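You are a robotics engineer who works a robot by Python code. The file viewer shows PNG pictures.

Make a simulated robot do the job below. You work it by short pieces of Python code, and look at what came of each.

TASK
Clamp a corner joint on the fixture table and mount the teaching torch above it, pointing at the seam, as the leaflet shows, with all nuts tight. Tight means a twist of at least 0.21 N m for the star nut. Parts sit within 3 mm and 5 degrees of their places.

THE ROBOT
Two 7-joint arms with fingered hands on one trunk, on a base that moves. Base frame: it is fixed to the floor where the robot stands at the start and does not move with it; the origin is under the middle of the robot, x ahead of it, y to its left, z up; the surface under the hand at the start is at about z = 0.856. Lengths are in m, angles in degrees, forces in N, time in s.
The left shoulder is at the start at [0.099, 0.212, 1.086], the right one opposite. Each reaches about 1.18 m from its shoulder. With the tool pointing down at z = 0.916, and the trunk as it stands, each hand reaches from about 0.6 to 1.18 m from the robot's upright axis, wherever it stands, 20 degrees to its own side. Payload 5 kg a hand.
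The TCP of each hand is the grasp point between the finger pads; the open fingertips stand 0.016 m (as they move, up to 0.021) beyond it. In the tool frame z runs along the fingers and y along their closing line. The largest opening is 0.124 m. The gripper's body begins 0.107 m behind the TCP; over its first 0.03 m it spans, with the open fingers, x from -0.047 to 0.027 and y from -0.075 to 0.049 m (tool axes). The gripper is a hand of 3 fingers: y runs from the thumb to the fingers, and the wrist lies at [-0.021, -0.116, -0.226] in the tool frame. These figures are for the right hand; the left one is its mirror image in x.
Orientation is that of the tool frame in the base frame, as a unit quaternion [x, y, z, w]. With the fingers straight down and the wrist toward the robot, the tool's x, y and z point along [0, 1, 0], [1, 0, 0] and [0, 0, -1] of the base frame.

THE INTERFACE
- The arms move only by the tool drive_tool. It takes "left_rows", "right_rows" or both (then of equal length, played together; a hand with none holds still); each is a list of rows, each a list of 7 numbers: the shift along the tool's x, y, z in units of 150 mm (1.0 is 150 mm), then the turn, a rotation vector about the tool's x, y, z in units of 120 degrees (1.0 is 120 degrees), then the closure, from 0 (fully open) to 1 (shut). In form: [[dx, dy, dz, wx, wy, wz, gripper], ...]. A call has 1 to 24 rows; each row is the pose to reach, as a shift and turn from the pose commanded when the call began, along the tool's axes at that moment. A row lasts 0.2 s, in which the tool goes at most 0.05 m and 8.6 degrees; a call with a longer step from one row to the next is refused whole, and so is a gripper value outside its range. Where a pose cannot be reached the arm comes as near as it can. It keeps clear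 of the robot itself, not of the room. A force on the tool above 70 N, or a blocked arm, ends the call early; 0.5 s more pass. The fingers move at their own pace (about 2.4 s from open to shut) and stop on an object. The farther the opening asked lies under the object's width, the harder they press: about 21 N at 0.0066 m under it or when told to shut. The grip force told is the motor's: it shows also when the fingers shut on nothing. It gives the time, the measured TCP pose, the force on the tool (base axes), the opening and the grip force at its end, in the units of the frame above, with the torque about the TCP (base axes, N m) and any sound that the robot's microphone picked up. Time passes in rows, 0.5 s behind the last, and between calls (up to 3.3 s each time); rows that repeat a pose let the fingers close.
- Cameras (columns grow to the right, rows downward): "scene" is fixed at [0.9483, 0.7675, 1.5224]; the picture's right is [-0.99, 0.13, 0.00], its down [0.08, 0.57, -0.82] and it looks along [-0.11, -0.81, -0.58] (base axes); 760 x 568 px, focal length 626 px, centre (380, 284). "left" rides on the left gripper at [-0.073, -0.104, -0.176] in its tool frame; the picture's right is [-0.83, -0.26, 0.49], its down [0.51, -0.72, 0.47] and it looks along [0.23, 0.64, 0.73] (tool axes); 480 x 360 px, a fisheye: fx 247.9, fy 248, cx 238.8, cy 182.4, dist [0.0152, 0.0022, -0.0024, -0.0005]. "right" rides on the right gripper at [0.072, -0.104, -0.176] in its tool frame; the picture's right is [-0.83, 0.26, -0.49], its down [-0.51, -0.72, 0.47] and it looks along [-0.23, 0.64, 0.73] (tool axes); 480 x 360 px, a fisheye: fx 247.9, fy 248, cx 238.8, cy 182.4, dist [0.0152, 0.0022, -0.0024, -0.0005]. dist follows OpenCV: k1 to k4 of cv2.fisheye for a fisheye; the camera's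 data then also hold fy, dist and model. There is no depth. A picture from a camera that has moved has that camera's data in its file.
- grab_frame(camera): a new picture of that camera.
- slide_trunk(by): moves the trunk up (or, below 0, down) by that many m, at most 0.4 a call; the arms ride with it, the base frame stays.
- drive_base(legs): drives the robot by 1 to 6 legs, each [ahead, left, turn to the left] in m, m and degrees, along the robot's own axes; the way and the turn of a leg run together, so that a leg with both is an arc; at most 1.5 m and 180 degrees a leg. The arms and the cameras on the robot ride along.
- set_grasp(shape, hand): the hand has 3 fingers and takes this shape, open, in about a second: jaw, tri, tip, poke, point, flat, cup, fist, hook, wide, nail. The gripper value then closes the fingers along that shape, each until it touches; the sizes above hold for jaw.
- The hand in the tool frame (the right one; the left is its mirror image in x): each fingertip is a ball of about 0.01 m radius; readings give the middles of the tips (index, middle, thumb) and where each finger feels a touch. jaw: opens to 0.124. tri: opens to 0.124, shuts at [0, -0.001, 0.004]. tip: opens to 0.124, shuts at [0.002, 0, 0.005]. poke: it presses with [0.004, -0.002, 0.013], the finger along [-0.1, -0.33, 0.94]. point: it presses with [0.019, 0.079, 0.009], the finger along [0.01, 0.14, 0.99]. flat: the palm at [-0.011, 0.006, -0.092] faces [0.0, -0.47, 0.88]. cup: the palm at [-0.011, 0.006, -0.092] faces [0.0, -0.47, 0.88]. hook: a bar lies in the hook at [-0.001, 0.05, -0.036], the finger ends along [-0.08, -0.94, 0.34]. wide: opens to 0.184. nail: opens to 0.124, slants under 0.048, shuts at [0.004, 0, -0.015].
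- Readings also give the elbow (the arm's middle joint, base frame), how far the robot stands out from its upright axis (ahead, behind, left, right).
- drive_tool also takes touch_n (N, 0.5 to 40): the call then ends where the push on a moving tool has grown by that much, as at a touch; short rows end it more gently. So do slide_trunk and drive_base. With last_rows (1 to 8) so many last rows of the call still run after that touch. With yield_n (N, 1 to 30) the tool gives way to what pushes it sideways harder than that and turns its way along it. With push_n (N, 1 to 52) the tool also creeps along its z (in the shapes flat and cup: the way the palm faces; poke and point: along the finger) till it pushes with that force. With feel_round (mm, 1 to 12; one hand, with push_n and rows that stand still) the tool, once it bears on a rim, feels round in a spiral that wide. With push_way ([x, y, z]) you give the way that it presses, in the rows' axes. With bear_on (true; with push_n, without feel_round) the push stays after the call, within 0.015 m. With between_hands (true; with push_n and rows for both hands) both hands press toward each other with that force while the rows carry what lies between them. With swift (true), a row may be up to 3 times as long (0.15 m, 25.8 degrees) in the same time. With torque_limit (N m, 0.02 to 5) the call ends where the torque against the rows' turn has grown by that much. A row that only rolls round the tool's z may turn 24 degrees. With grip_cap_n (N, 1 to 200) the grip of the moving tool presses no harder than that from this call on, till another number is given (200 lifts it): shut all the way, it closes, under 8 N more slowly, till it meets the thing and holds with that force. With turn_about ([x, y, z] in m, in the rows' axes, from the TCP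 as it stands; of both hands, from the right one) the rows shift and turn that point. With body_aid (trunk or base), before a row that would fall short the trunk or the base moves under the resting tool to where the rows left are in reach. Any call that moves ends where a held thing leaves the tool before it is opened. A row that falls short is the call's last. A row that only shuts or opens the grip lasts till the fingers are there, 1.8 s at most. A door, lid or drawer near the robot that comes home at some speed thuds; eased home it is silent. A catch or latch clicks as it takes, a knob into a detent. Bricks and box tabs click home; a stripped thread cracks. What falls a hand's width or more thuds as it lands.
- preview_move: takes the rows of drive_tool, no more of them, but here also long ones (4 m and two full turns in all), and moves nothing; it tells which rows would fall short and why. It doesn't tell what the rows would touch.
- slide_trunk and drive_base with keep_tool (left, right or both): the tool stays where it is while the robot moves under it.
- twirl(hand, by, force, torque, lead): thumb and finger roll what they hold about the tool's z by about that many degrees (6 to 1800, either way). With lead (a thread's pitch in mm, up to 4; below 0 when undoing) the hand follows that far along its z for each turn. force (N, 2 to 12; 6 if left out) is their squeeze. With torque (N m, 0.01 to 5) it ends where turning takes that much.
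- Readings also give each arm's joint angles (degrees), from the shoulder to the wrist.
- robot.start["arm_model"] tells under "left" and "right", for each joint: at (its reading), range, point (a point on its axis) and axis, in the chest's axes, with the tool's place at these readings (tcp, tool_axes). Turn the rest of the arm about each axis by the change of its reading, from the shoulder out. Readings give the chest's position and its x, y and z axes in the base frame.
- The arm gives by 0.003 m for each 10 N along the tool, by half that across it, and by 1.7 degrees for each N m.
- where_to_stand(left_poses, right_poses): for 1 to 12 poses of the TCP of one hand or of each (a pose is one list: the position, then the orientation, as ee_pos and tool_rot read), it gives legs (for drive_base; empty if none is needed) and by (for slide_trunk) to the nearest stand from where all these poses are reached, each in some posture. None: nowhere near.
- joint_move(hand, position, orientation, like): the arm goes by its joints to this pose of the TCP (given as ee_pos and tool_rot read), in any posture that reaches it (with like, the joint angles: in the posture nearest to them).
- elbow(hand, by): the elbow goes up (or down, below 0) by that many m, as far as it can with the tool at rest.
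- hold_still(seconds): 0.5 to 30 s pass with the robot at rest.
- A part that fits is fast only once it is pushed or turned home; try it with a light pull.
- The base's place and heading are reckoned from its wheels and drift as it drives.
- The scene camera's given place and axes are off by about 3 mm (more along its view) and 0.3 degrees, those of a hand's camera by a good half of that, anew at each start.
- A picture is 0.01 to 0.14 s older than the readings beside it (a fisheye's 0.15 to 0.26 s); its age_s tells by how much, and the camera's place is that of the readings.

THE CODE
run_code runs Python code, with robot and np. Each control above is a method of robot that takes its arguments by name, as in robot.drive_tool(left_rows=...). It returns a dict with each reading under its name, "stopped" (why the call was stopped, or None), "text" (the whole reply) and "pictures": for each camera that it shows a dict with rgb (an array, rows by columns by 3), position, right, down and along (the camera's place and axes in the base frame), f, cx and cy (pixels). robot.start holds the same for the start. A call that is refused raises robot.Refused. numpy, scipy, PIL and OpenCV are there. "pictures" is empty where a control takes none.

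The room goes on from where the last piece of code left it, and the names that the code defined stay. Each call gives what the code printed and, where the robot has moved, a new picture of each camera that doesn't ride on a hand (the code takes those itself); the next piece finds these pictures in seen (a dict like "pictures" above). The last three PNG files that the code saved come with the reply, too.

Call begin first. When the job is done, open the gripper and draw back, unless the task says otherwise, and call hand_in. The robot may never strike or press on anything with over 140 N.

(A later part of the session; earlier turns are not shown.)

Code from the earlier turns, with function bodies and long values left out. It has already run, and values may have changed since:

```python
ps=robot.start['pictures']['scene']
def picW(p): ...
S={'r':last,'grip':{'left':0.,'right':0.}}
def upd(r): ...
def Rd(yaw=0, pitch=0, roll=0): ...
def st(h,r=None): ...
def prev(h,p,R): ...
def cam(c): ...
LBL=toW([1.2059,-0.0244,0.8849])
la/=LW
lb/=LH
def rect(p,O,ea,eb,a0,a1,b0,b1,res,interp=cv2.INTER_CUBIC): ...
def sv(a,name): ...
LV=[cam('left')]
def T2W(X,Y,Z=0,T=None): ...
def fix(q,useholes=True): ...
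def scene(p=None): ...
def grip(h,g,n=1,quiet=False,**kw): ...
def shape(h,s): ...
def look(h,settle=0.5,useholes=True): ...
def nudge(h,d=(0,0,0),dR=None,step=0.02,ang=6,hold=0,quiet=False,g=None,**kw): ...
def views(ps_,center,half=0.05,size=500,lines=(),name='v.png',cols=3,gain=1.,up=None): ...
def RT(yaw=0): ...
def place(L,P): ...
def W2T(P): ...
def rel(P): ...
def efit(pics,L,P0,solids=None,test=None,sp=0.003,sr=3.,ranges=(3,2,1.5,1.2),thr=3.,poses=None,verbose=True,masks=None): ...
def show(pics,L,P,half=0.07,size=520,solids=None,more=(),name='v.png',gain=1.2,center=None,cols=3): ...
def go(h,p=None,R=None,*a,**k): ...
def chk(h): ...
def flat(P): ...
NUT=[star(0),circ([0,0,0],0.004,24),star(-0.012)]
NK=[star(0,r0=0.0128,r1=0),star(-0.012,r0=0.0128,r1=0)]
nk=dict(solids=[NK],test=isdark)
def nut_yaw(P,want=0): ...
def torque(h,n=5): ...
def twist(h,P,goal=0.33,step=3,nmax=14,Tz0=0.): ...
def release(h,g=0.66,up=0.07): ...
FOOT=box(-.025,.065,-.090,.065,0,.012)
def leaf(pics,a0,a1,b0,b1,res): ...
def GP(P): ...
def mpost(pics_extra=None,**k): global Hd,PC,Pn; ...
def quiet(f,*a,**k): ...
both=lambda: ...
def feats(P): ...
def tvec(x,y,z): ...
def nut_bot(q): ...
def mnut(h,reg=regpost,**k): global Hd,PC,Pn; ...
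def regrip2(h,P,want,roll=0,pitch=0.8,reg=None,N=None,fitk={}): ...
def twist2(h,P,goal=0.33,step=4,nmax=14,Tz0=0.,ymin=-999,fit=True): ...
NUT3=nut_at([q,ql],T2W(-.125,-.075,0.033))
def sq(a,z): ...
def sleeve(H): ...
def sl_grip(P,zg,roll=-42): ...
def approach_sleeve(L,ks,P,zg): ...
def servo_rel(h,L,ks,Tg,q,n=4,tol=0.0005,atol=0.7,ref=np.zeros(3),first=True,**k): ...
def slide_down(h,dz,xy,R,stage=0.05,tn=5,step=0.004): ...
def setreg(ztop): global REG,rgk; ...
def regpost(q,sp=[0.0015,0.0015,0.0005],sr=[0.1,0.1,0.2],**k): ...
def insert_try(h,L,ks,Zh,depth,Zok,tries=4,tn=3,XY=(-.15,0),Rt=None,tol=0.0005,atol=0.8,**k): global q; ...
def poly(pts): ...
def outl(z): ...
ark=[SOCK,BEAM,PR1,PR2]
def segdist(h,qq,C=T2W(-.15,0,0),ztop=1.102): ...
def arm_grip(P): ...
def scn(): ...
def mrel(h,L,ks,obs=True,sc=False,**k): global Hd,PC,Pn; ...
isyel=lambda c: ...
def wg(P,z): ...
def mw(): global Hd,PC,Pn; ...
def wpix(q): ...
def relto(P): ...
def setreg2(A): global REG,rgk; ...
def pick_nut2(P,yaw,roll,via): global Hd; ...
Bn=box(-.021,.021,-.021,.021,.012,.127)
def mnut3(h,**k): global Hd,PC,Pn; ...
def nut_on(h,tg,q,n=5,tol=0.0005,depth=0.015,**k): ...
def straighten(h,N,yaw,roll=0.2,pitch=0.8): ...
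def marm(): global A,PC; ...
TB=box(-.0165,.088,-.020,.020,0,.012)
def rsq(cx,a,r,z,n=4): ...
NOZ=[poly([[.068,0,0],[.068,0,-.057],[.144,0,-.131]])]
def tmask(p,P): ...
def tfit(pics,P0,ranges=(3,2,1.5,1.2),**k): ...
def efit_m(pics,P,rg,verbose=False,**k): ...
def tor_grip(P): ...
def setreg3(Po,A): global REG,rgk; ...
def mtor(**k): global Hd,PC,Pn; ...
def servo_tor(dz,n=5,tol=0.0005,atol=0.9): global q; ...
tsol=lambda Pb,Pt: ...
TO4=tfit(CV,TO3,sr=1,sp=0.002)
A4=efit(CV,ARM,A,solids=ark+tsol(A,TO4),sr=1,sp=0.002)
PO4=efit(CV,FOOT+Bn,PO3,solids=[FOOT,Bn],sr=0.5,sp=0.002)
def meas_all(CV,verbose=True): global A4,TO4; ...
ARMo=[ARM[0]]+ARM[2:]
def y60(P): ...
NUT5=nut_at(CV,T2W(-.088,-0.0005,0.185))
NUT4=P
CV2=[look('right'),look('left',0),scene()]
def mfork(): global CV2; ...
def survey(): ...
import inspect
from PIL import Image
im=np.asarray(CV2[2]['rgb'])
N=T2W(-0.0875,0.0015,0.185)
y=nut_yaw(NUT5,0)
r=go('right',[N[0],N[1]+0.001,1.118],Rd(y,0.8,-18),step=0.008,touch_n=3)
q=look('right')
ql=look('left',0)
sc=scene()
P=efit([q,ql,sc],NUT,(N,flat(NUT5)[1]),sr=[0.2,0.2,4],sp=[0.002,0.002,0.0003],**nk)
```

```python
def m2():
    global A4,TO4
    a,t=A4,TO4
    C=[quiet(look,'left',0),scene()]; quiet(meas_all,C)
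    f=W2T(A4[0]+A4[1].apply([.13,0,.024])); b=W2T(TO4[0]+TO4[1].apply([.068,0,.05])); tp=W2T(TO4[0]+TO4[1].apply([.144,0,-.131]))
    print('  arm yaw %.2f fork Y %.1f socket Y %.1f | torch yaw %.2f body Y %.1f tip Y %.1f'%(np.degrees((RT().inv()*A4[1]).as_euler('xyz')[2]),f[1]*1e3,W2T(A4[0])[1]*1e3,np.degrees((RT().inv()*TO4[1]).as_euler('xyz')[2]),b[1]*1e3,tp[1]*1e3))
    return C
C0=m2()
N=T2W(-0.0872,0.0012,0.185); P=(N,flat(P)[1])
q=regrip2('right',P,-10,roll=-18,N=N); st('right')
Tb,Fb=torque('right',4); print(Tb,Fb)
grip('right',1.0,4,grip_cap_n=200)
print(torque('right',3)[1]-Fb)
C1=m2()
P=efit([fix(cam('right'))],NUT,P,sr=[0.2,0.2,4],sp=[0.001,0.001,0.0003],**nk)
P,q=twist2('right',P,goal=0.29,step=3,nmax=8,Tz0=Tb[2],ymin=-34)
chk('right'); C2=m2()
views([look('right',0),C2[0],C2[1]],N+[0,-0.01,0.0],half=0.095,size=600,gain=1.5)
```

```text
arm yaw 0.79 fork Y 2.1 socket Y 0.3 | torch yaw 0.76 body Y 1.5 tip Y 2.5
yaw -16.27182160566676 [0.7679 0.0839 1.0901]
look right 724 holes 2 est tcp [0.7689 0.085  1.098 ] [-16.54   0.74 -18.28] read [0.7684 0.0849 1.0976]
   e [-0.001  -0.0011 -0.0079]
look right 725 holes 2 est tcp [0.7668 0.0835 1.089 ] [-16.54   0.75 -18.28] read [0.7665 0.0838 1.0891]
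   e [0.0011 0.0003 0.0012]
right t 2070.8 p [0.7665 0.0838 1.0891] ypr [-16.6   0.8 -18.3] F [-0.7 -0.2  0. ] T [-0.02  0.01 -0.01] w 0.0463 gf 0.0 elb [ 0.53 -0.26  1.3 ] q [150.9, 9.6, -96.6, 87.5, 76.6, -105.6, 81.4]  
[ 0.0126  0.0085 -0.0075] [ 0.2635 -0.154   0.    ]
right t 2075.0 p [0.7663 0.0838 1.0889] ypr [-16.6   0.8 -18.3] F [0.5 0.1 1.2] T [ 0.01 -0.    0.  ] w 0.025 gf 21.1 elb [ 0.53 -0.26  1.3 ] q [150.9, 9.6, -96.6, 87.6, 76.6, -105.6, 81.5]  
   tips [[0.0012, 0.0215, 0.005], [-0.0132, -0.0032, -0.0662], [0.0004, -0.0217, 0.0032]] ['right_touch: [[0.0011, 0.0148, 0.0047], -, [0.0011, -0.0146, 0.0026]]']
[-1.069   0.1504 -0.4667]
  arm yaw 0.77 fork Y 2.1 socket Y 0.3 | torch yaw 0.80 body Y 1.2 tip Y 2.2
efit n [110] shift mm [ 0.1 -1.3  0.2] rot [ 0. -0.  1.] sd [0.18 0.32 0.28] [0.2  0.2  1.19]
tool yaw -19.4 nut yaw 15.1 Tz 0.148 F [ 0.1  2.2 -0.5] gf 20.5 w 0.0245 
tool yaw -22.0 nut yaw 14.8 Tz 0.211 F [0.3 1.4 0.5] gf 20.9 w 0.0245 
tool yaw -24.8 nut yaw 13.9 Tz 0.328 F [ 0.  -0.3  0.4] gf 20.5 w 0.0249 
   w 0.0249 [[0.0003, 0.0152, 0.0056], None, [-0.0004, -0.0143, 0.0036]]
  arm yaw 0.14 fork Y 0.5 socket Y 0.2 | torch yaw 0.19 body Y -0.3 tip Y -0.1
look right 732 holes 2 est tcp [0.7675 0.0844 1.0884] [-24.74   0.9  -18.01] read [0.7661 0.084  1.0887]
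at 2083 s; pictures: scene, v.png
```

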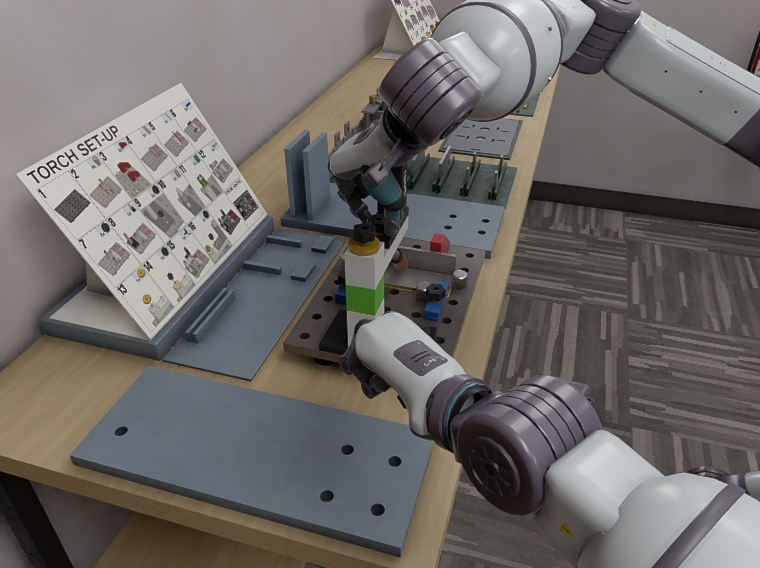

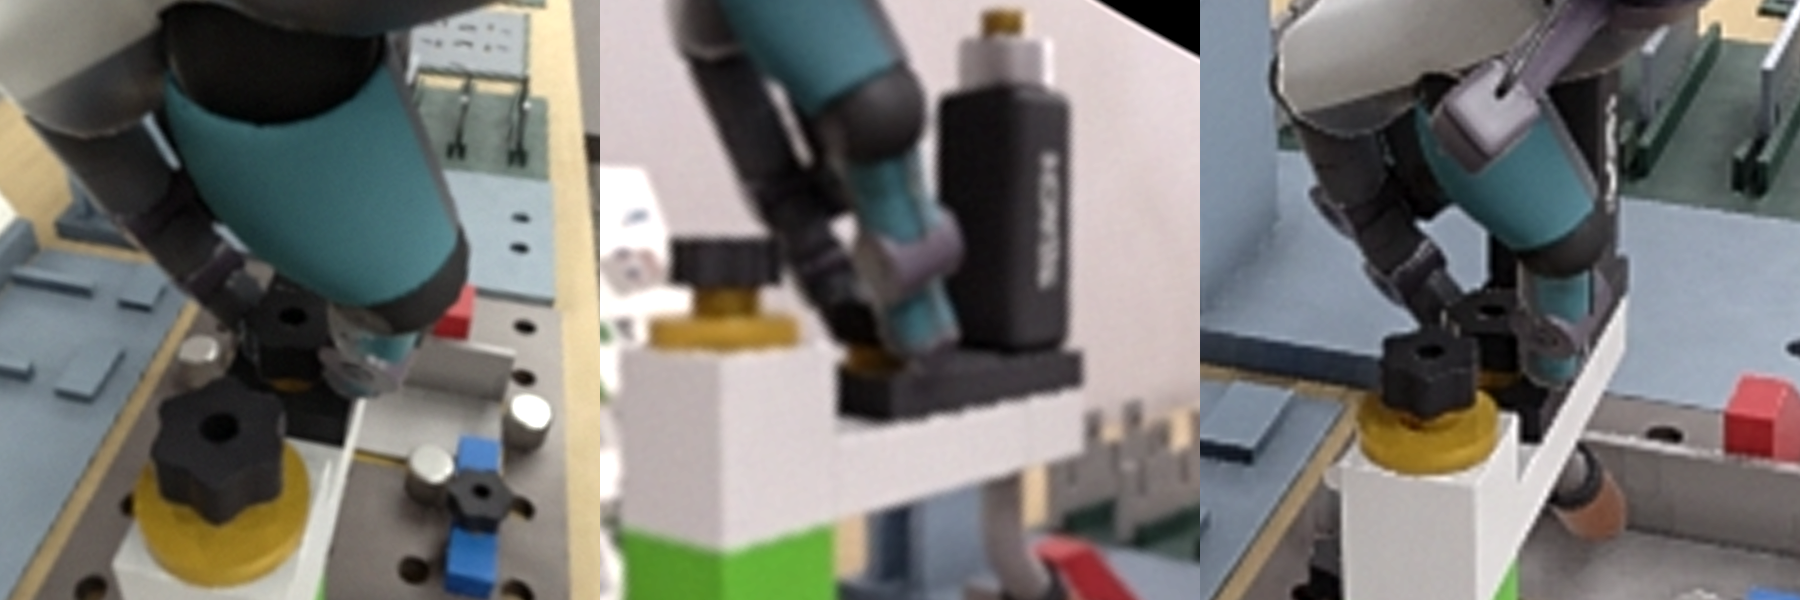

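```python
grip('right',0.66,3,quiet=True,grip_cap_n=21); print(S['r']['right_grip_width'],S['r'].get('right_touch'))
r=nudge('right',[0,0.004,0.06],step=0.008,touch_n=4,quiet=True); print(r['stopped'])
r=nudge('right',[0,0,0.10],step=0.012,touch_n=4,quiet=True); print(r['stopped']); st('right')
C3=m2()
go('right',[0.72,-0.10,1.25],Rd(10,5),step=0.03,quiet=True); shape('right','fist')
CV=survey(); meas_all(CV); meas_all(CV)
PO5=efit(CV,FOOT+Bn,PO4,solids=[FOOT,Bn],sr=0.5,sp=0.002); rel(PO5)
for n,Nn in (('foot nut',NUT3),('column nut',NUT4),('torch nut',NUT5)):
    P=efit(CV,NUT,flat(Nn),sr=[0.2,0.2,6],sp=[0.0015,0.0015,0.001],verbose=False,**nk)
    print(n,'then',(W2T(Nn[0])*1e3).round(1),round(y60(Nn),1),'now',(W2T(P[0])*1e3).round(1),round(y60(P),1))
show(CV,ARMo,A4,solids=ark+tsol(A4,TO4),half=0.15,size=700,cols=2,gain=1.2,more=[place(TB+NOZ,TO4)],center=T2W(-.05,0,0.12))
```

```text
0.0428 None
None
None
right t 2092.1 p [0.7676 0.0876 1.2485] ypr [-25.4   0.9 -18.2] F [-0.1  0.3  0.5] T [-0.01 -0.   -0.01] w 0.0428 gf 0.0 elb [ 0.49 -0.21  1.37] q [160.0, 3.8, -92.8, 70.1, 81.7, -115.2, 74.6]  
  arm yaw 0.10 fork Y 0.8 socket Y 0.6 | torch yaw 0.28 body Y 0.5 tip Y 0.8
look right 734 holes 3 est tcp [ 0.6995 -0.1015  1.0969] [ 4.84 27.86  0.08] read [ 0.6993 -0.1015  1.0974]
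look right 735 holes 6 est tcp [ 0.7994 -0.2188  1.0912] [54.79 22.38  0.09] read [ 0.8009 -0.2183  1.0927]
look left 736 holes 2 est tcp [0.7    0.3445 1.0303] [-32.04  33.85   0.46] read [0.6999 0.3447 1.0303]
torch   in table frame mm [-88.1   0.5 151.1] xyz deg [-0.03  0.02  0.57]
   body [-20.1   1.2 201.1] tip [55.8  1.8 20.1]
arm   in table frame mm [-150.2    0.8  127.3] xyz deg [-0.02 -0.02  0.17]
   fork [-20.2   1.2 151.3]
torch   in table frame mm [-88.1   0.5 151.1] xyz deg [-0.02  0.02  0.57]
   body [-20.1   1.2 201.1] tip [55.8  1.8 20.1]
arm   in table frame mm [-150.2    0.8  127.3] xyz deg [-0.02 -0.01  0.16]
   fork [-20.2   1.2 151.3]
efit n [802, 895, 899, 782] shift mm [0.  0.  0.2] rot [ 0.1 -0.1  0.2] sd [0.05 0.05 0.05] [0.06 0.04 0.06]
   in table frame mm [-150.     0.9   -0.1] xyz deg [ 0.08 -0.09  0.14]
foot nut then [-124.4  -74.    34.2] 19.4 now [-125.1  -74.4   33.6] 19.2
column nut then [-150.4    0.5  206.9] 14.8 now [-149.7    0.8  206.2] 14.8
torch nut then [-87.4  -0.7 186.4] -18.4 now [-87.2   0.7 186.3] -18.9
at 2102 s; pictures: scene, v.png
```

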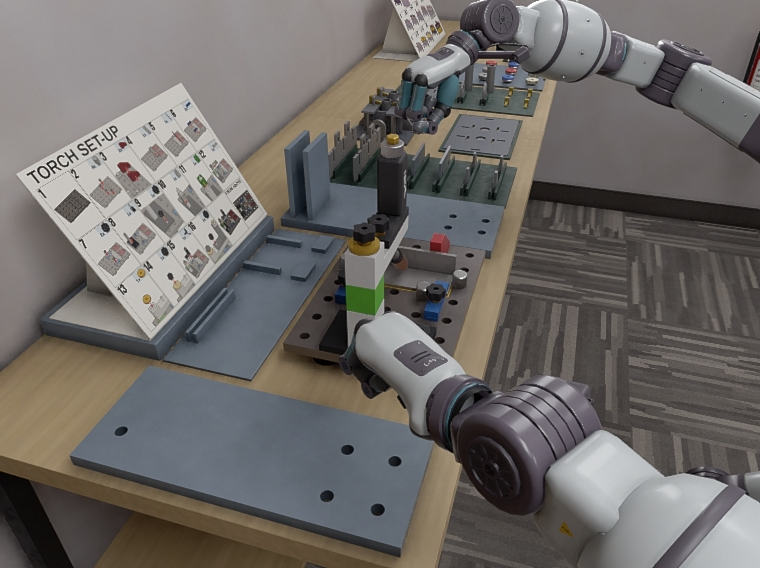

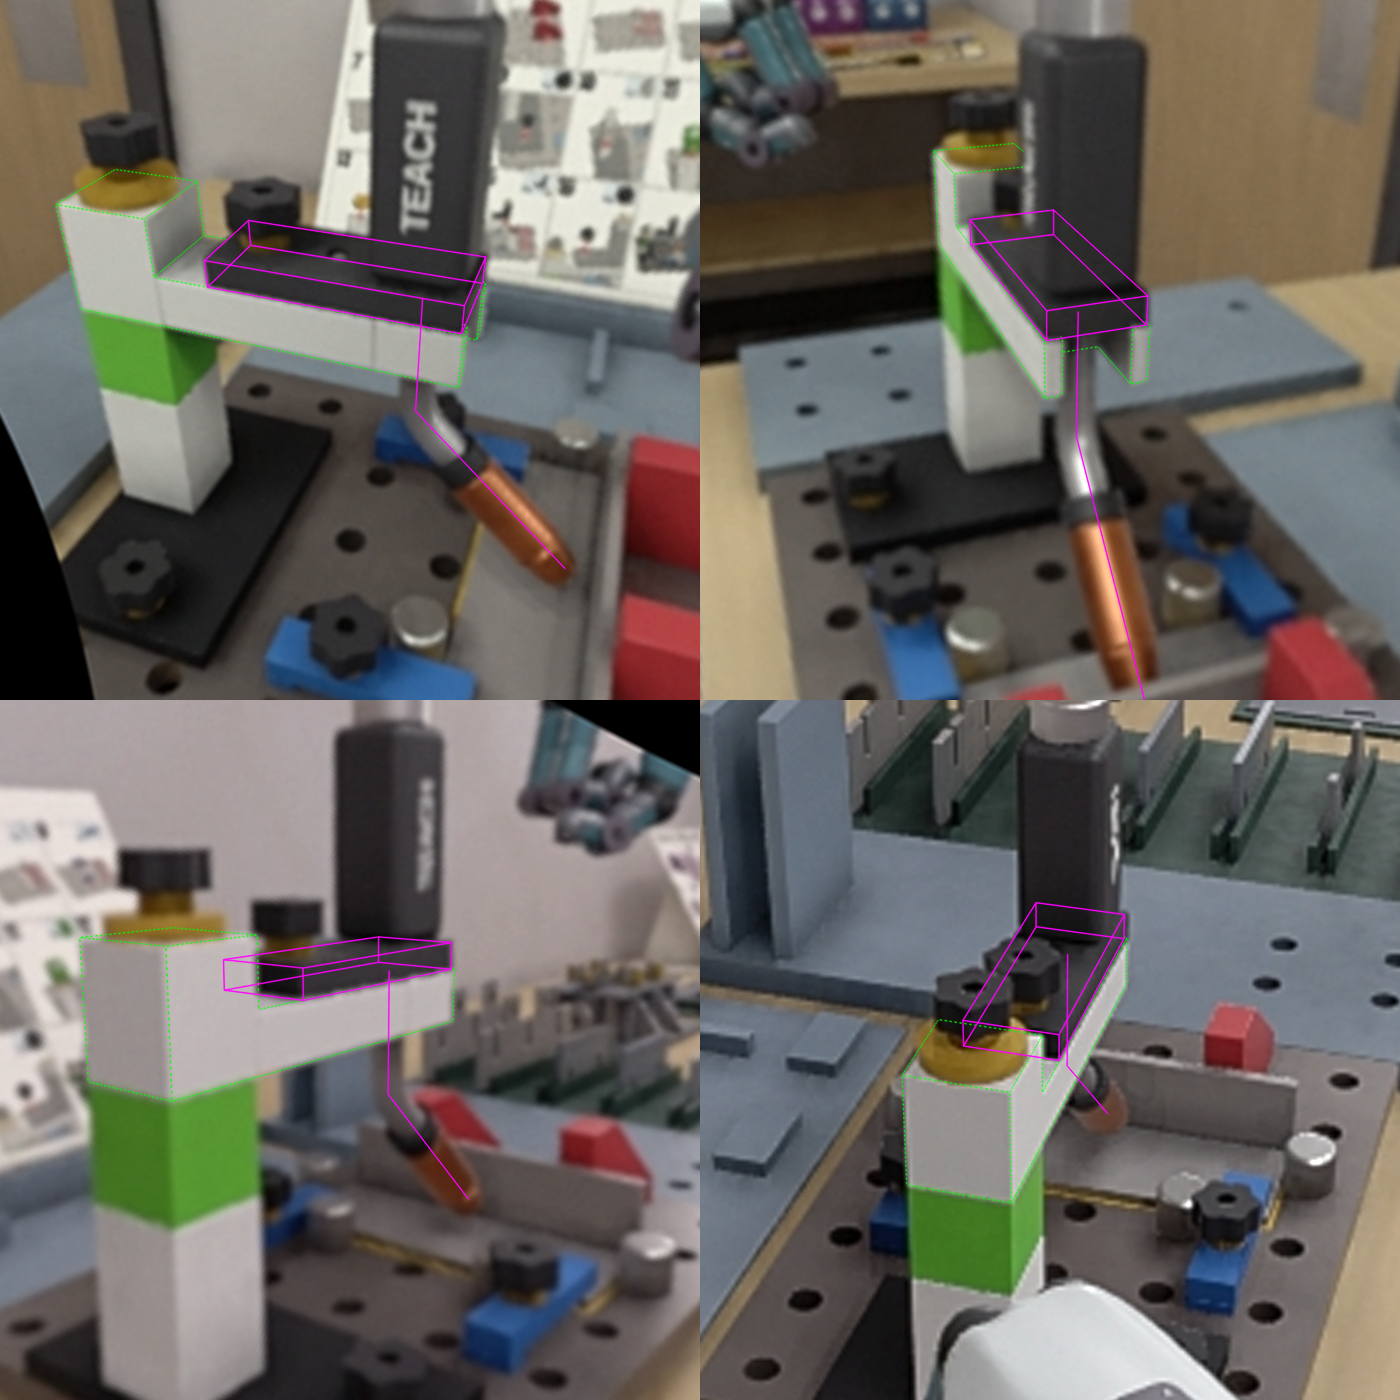

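```python
print(len(LV))
a=rect(LV[3],LBL,la,lb,0.21,0.43,0.0,0.18,0.00019); sv(a,'leafA.png')
sv(rect(picW(ps),LBL,la,lb,0.0,0.42,0.0,0.30,0.0003),'leafB.png')
go('right',[0.74,-0.14,1.20],Rd(20,15),step=0.025,touch_n=6,quiet=True)
q=look('right')
views([q,CV[0],CV[1]],T2W(0.03,0,0.02),half=0.16,size=640,gain=1.3,name='v.png')
```

```text
7
look right 737 holes 4 est tcp [ 0.7403 -0.1407  1.2   ] [19.97 15.19 -0.22] read [ 0.7394 -0.1407  1.2003]
at 2109 s; pictures: scene, leafA.png, leafB.png, v.png
```

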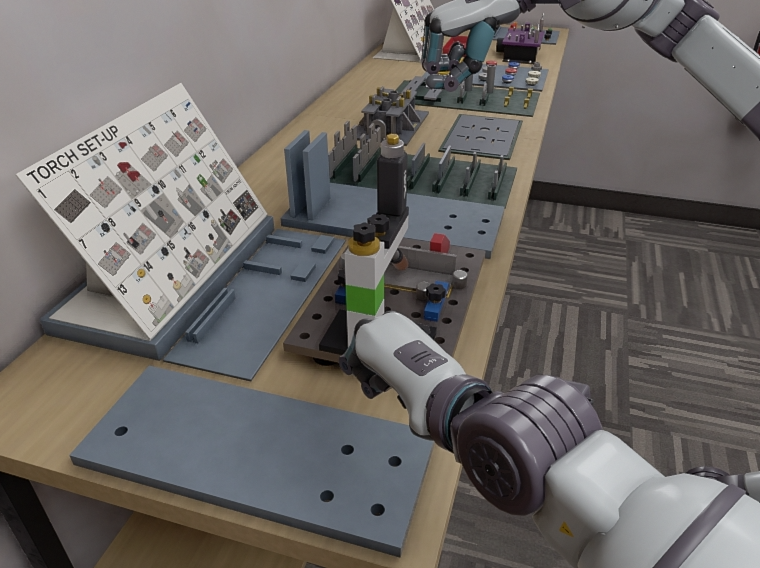

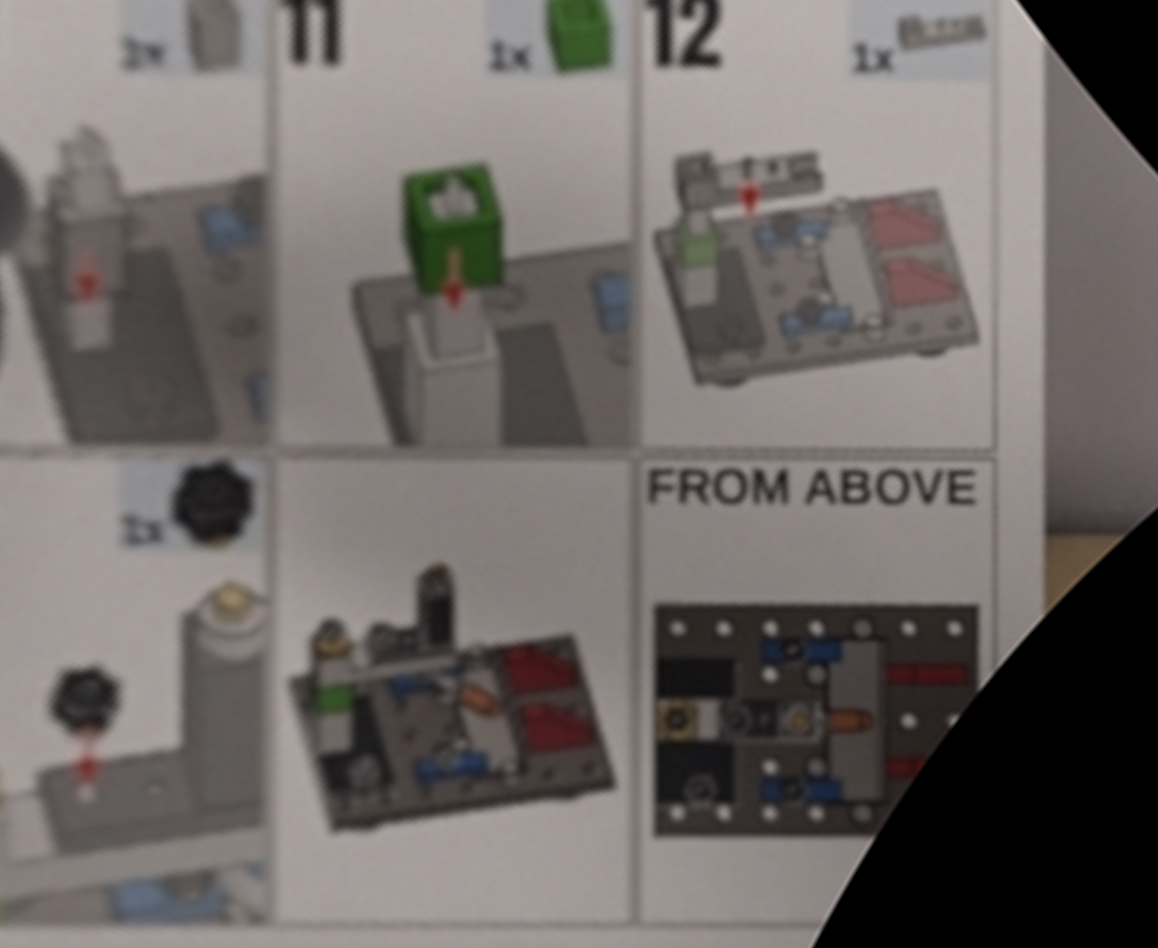

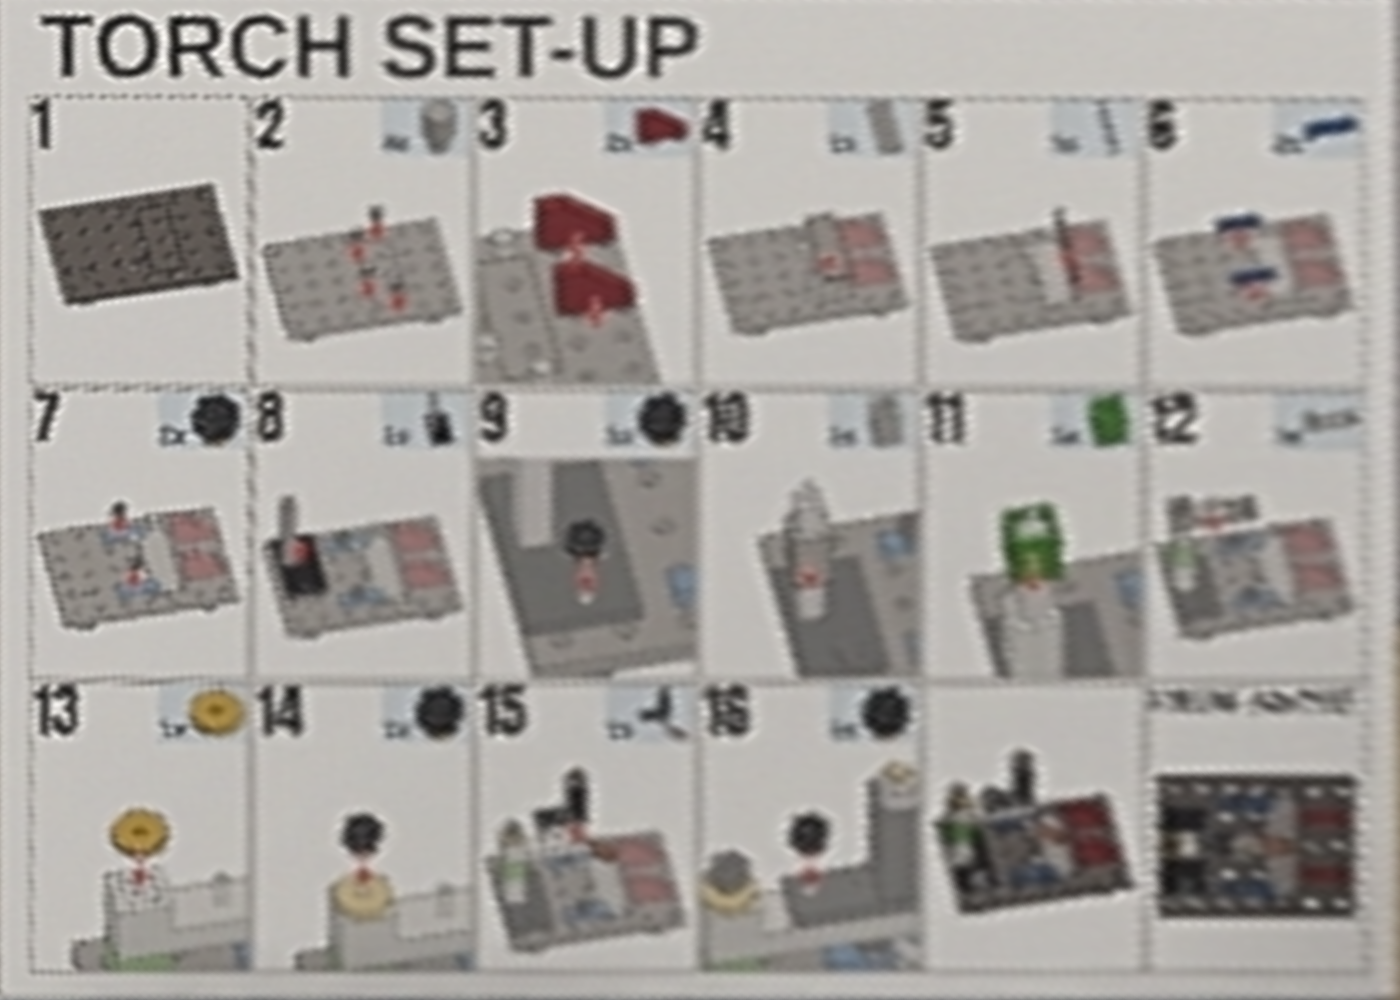

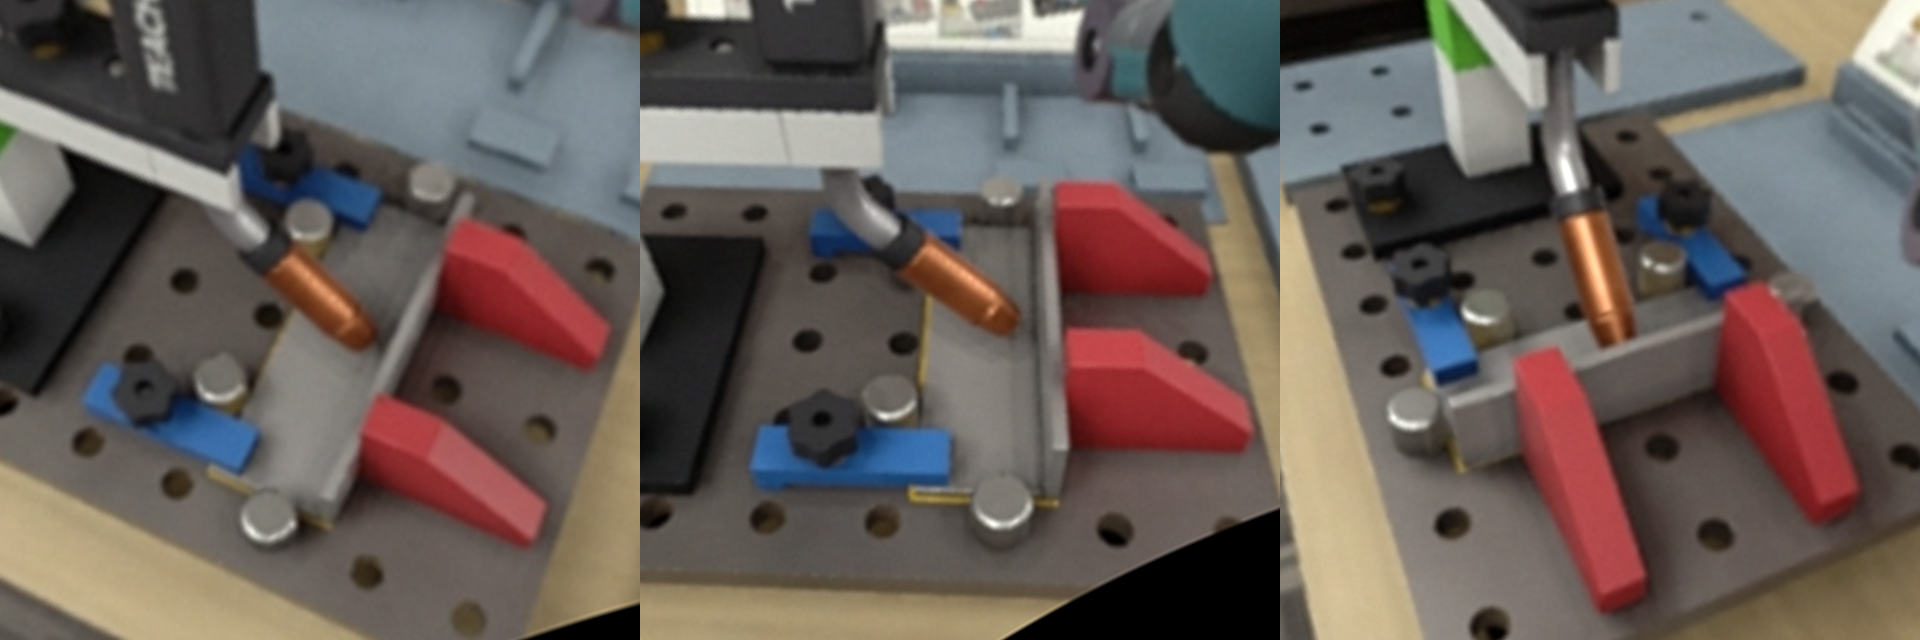

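```python
pr_=[0.60,-0.30,1.17]; pl_=[0.58,0.40,1.14]
print(prev('right',pr_,Rd(10,25))['text'].split('\n')[0][:250])
print(prev('left',pl_,Rd(-15,28))['text'].split('\n')[0][:250])
r=go('right',pr_,Rd(10,25),step=0.025,touch_n=8); print(r['stopped'])
r=go('left',pl_,Rd(-15,28),step=0.025,touch_n=8); print(r['stopped'])
shape('right','jaw'); shape('left','jaw')
upd(robot.hold_still(seconds=5)); st('right'); st('left')
CF=[look('right',0),look('left',0),scene()]
a,t=A4,TO4
meas_all([CF[0],CF[1],CF[2]])
views(CF,T2W(-0.02,0,0.10),half=0.24,size=640,gain=1.3,name='v.png')
```

```text
every row is in reach
every row is in reach
right t 2118.0 p [ 0.5999 -0.3022  1.1679] ypr [10.3 24.6  0.1] F [-0.1  0.   0.3] T [-0.02 -0.01  0.  ] w 0.0 gf 0.0 elb [ 0.17 -0.68  1.14] q [146.7, 84.4, -75.0, 136.6, 74.6, -68.8, 47.7]  
None
left t 2125.2 p [0.5812 0.4004 1.1396] ypr [-14.8  28.3  -0.2] F [ 0.9 -0.5 -0.3] T [-0.01 -0.04 -0.02] w 0.0 gf 0.1 elb [-0.03  0.64  1.28] q [78.6, 119.3, -28.3, 133.4, 94.6, -25.1, 25.8]  
None
right t 2132.1 p [ 0.6001 -0.3001  1.1678] ypr [10.3 24.5 -0. ] F [ 0.1 -0.   0.8] T [-0.02  0.02  0.01] w 0.116 gf 0.0 elb [ 0.17 -0.68  1.14] q [147.0, 84.1, -74.6, 136.3, 75.1, -69.2, 47.5]  
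left t 2132.1 p [0.5814 0.4006 1.1393] ypr [-15.   28.4  -0.2] F [0.8 0.2 0.8] T [ 0.    0.01 -0.01] w 0.1172 gf 0.0 elb [-0.03  0.64  1.28] q [78.5, 119.3, -28.3, 133.4, 94.6, -25.1, 25.7]  
look right 738 holes 5 est tcp [ 0.5997 -0.3011  1.1681] [10.2  24.64 -0.07] read [ 0.6001 -0.3001  1.1678]
look left 739 holes 2 est tcp [0.5813 0.401  1.1398] [-14.95  28.36  -0.17] read [0.5814 0.4006 1.1393]
torch   in table frame mm [-87.4  -0.1 151.1] xyz deg [-0.02 -0.01  0.81]
   body [-19.4   0.9 201.1] tip [56.6  1.9 20.1]
arm   in table frame mm [-149.8    0.7  126.7] xyz deg [-0.01 -0.01  0.16]
   fork [-19.9   1.1 150.7]
at 2132 s; pictures: scene, v.png
```

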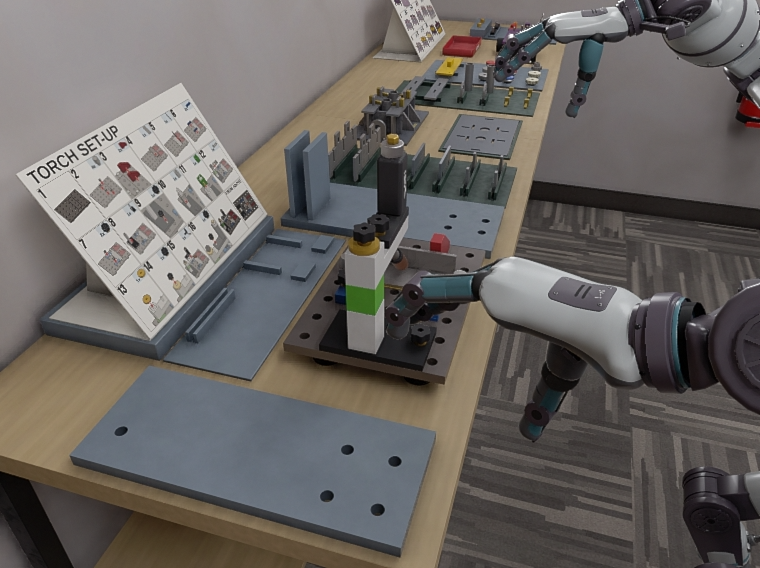

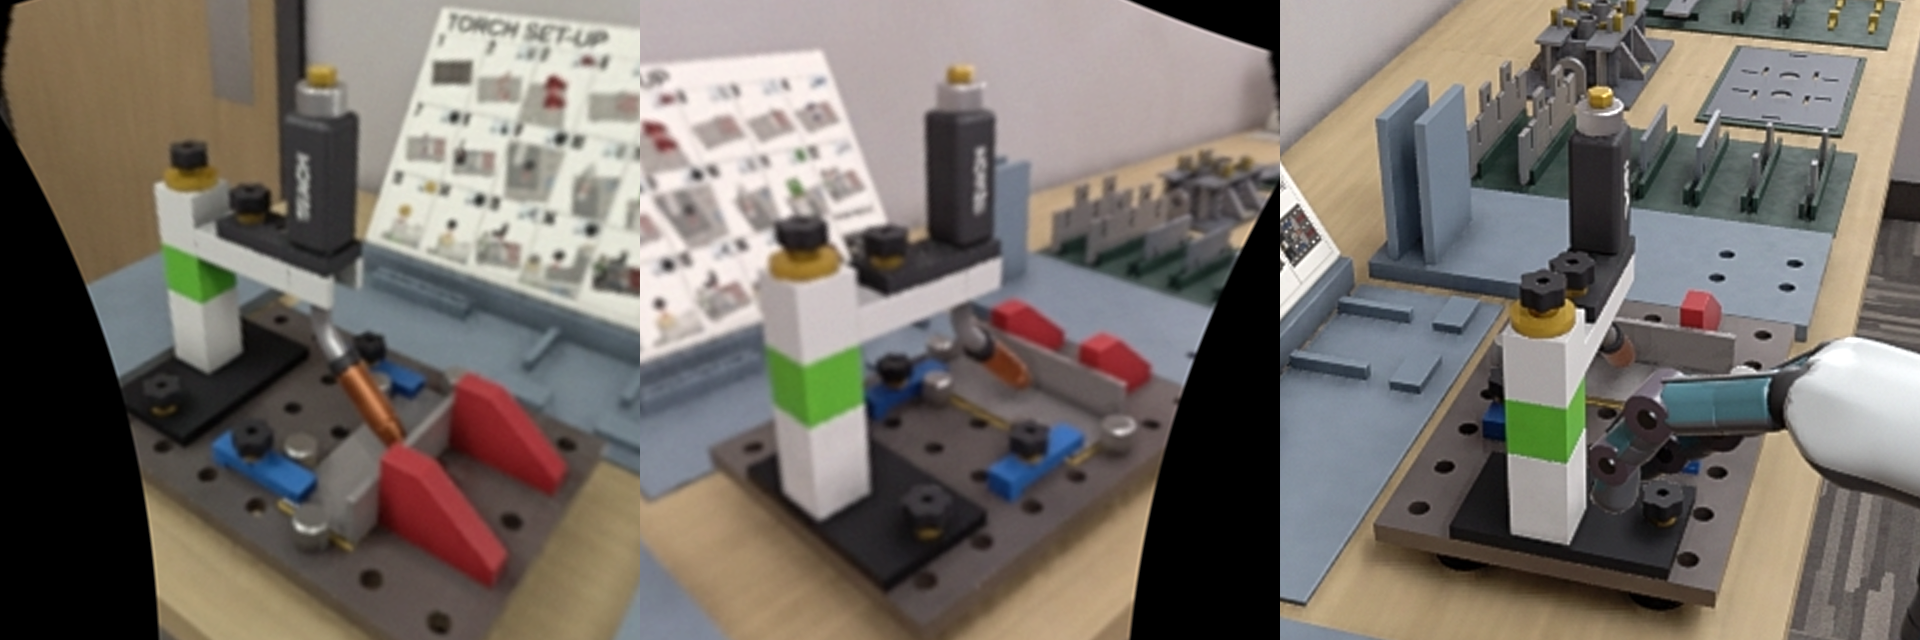

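Request:
hand_in()

```text
Handed in.
```

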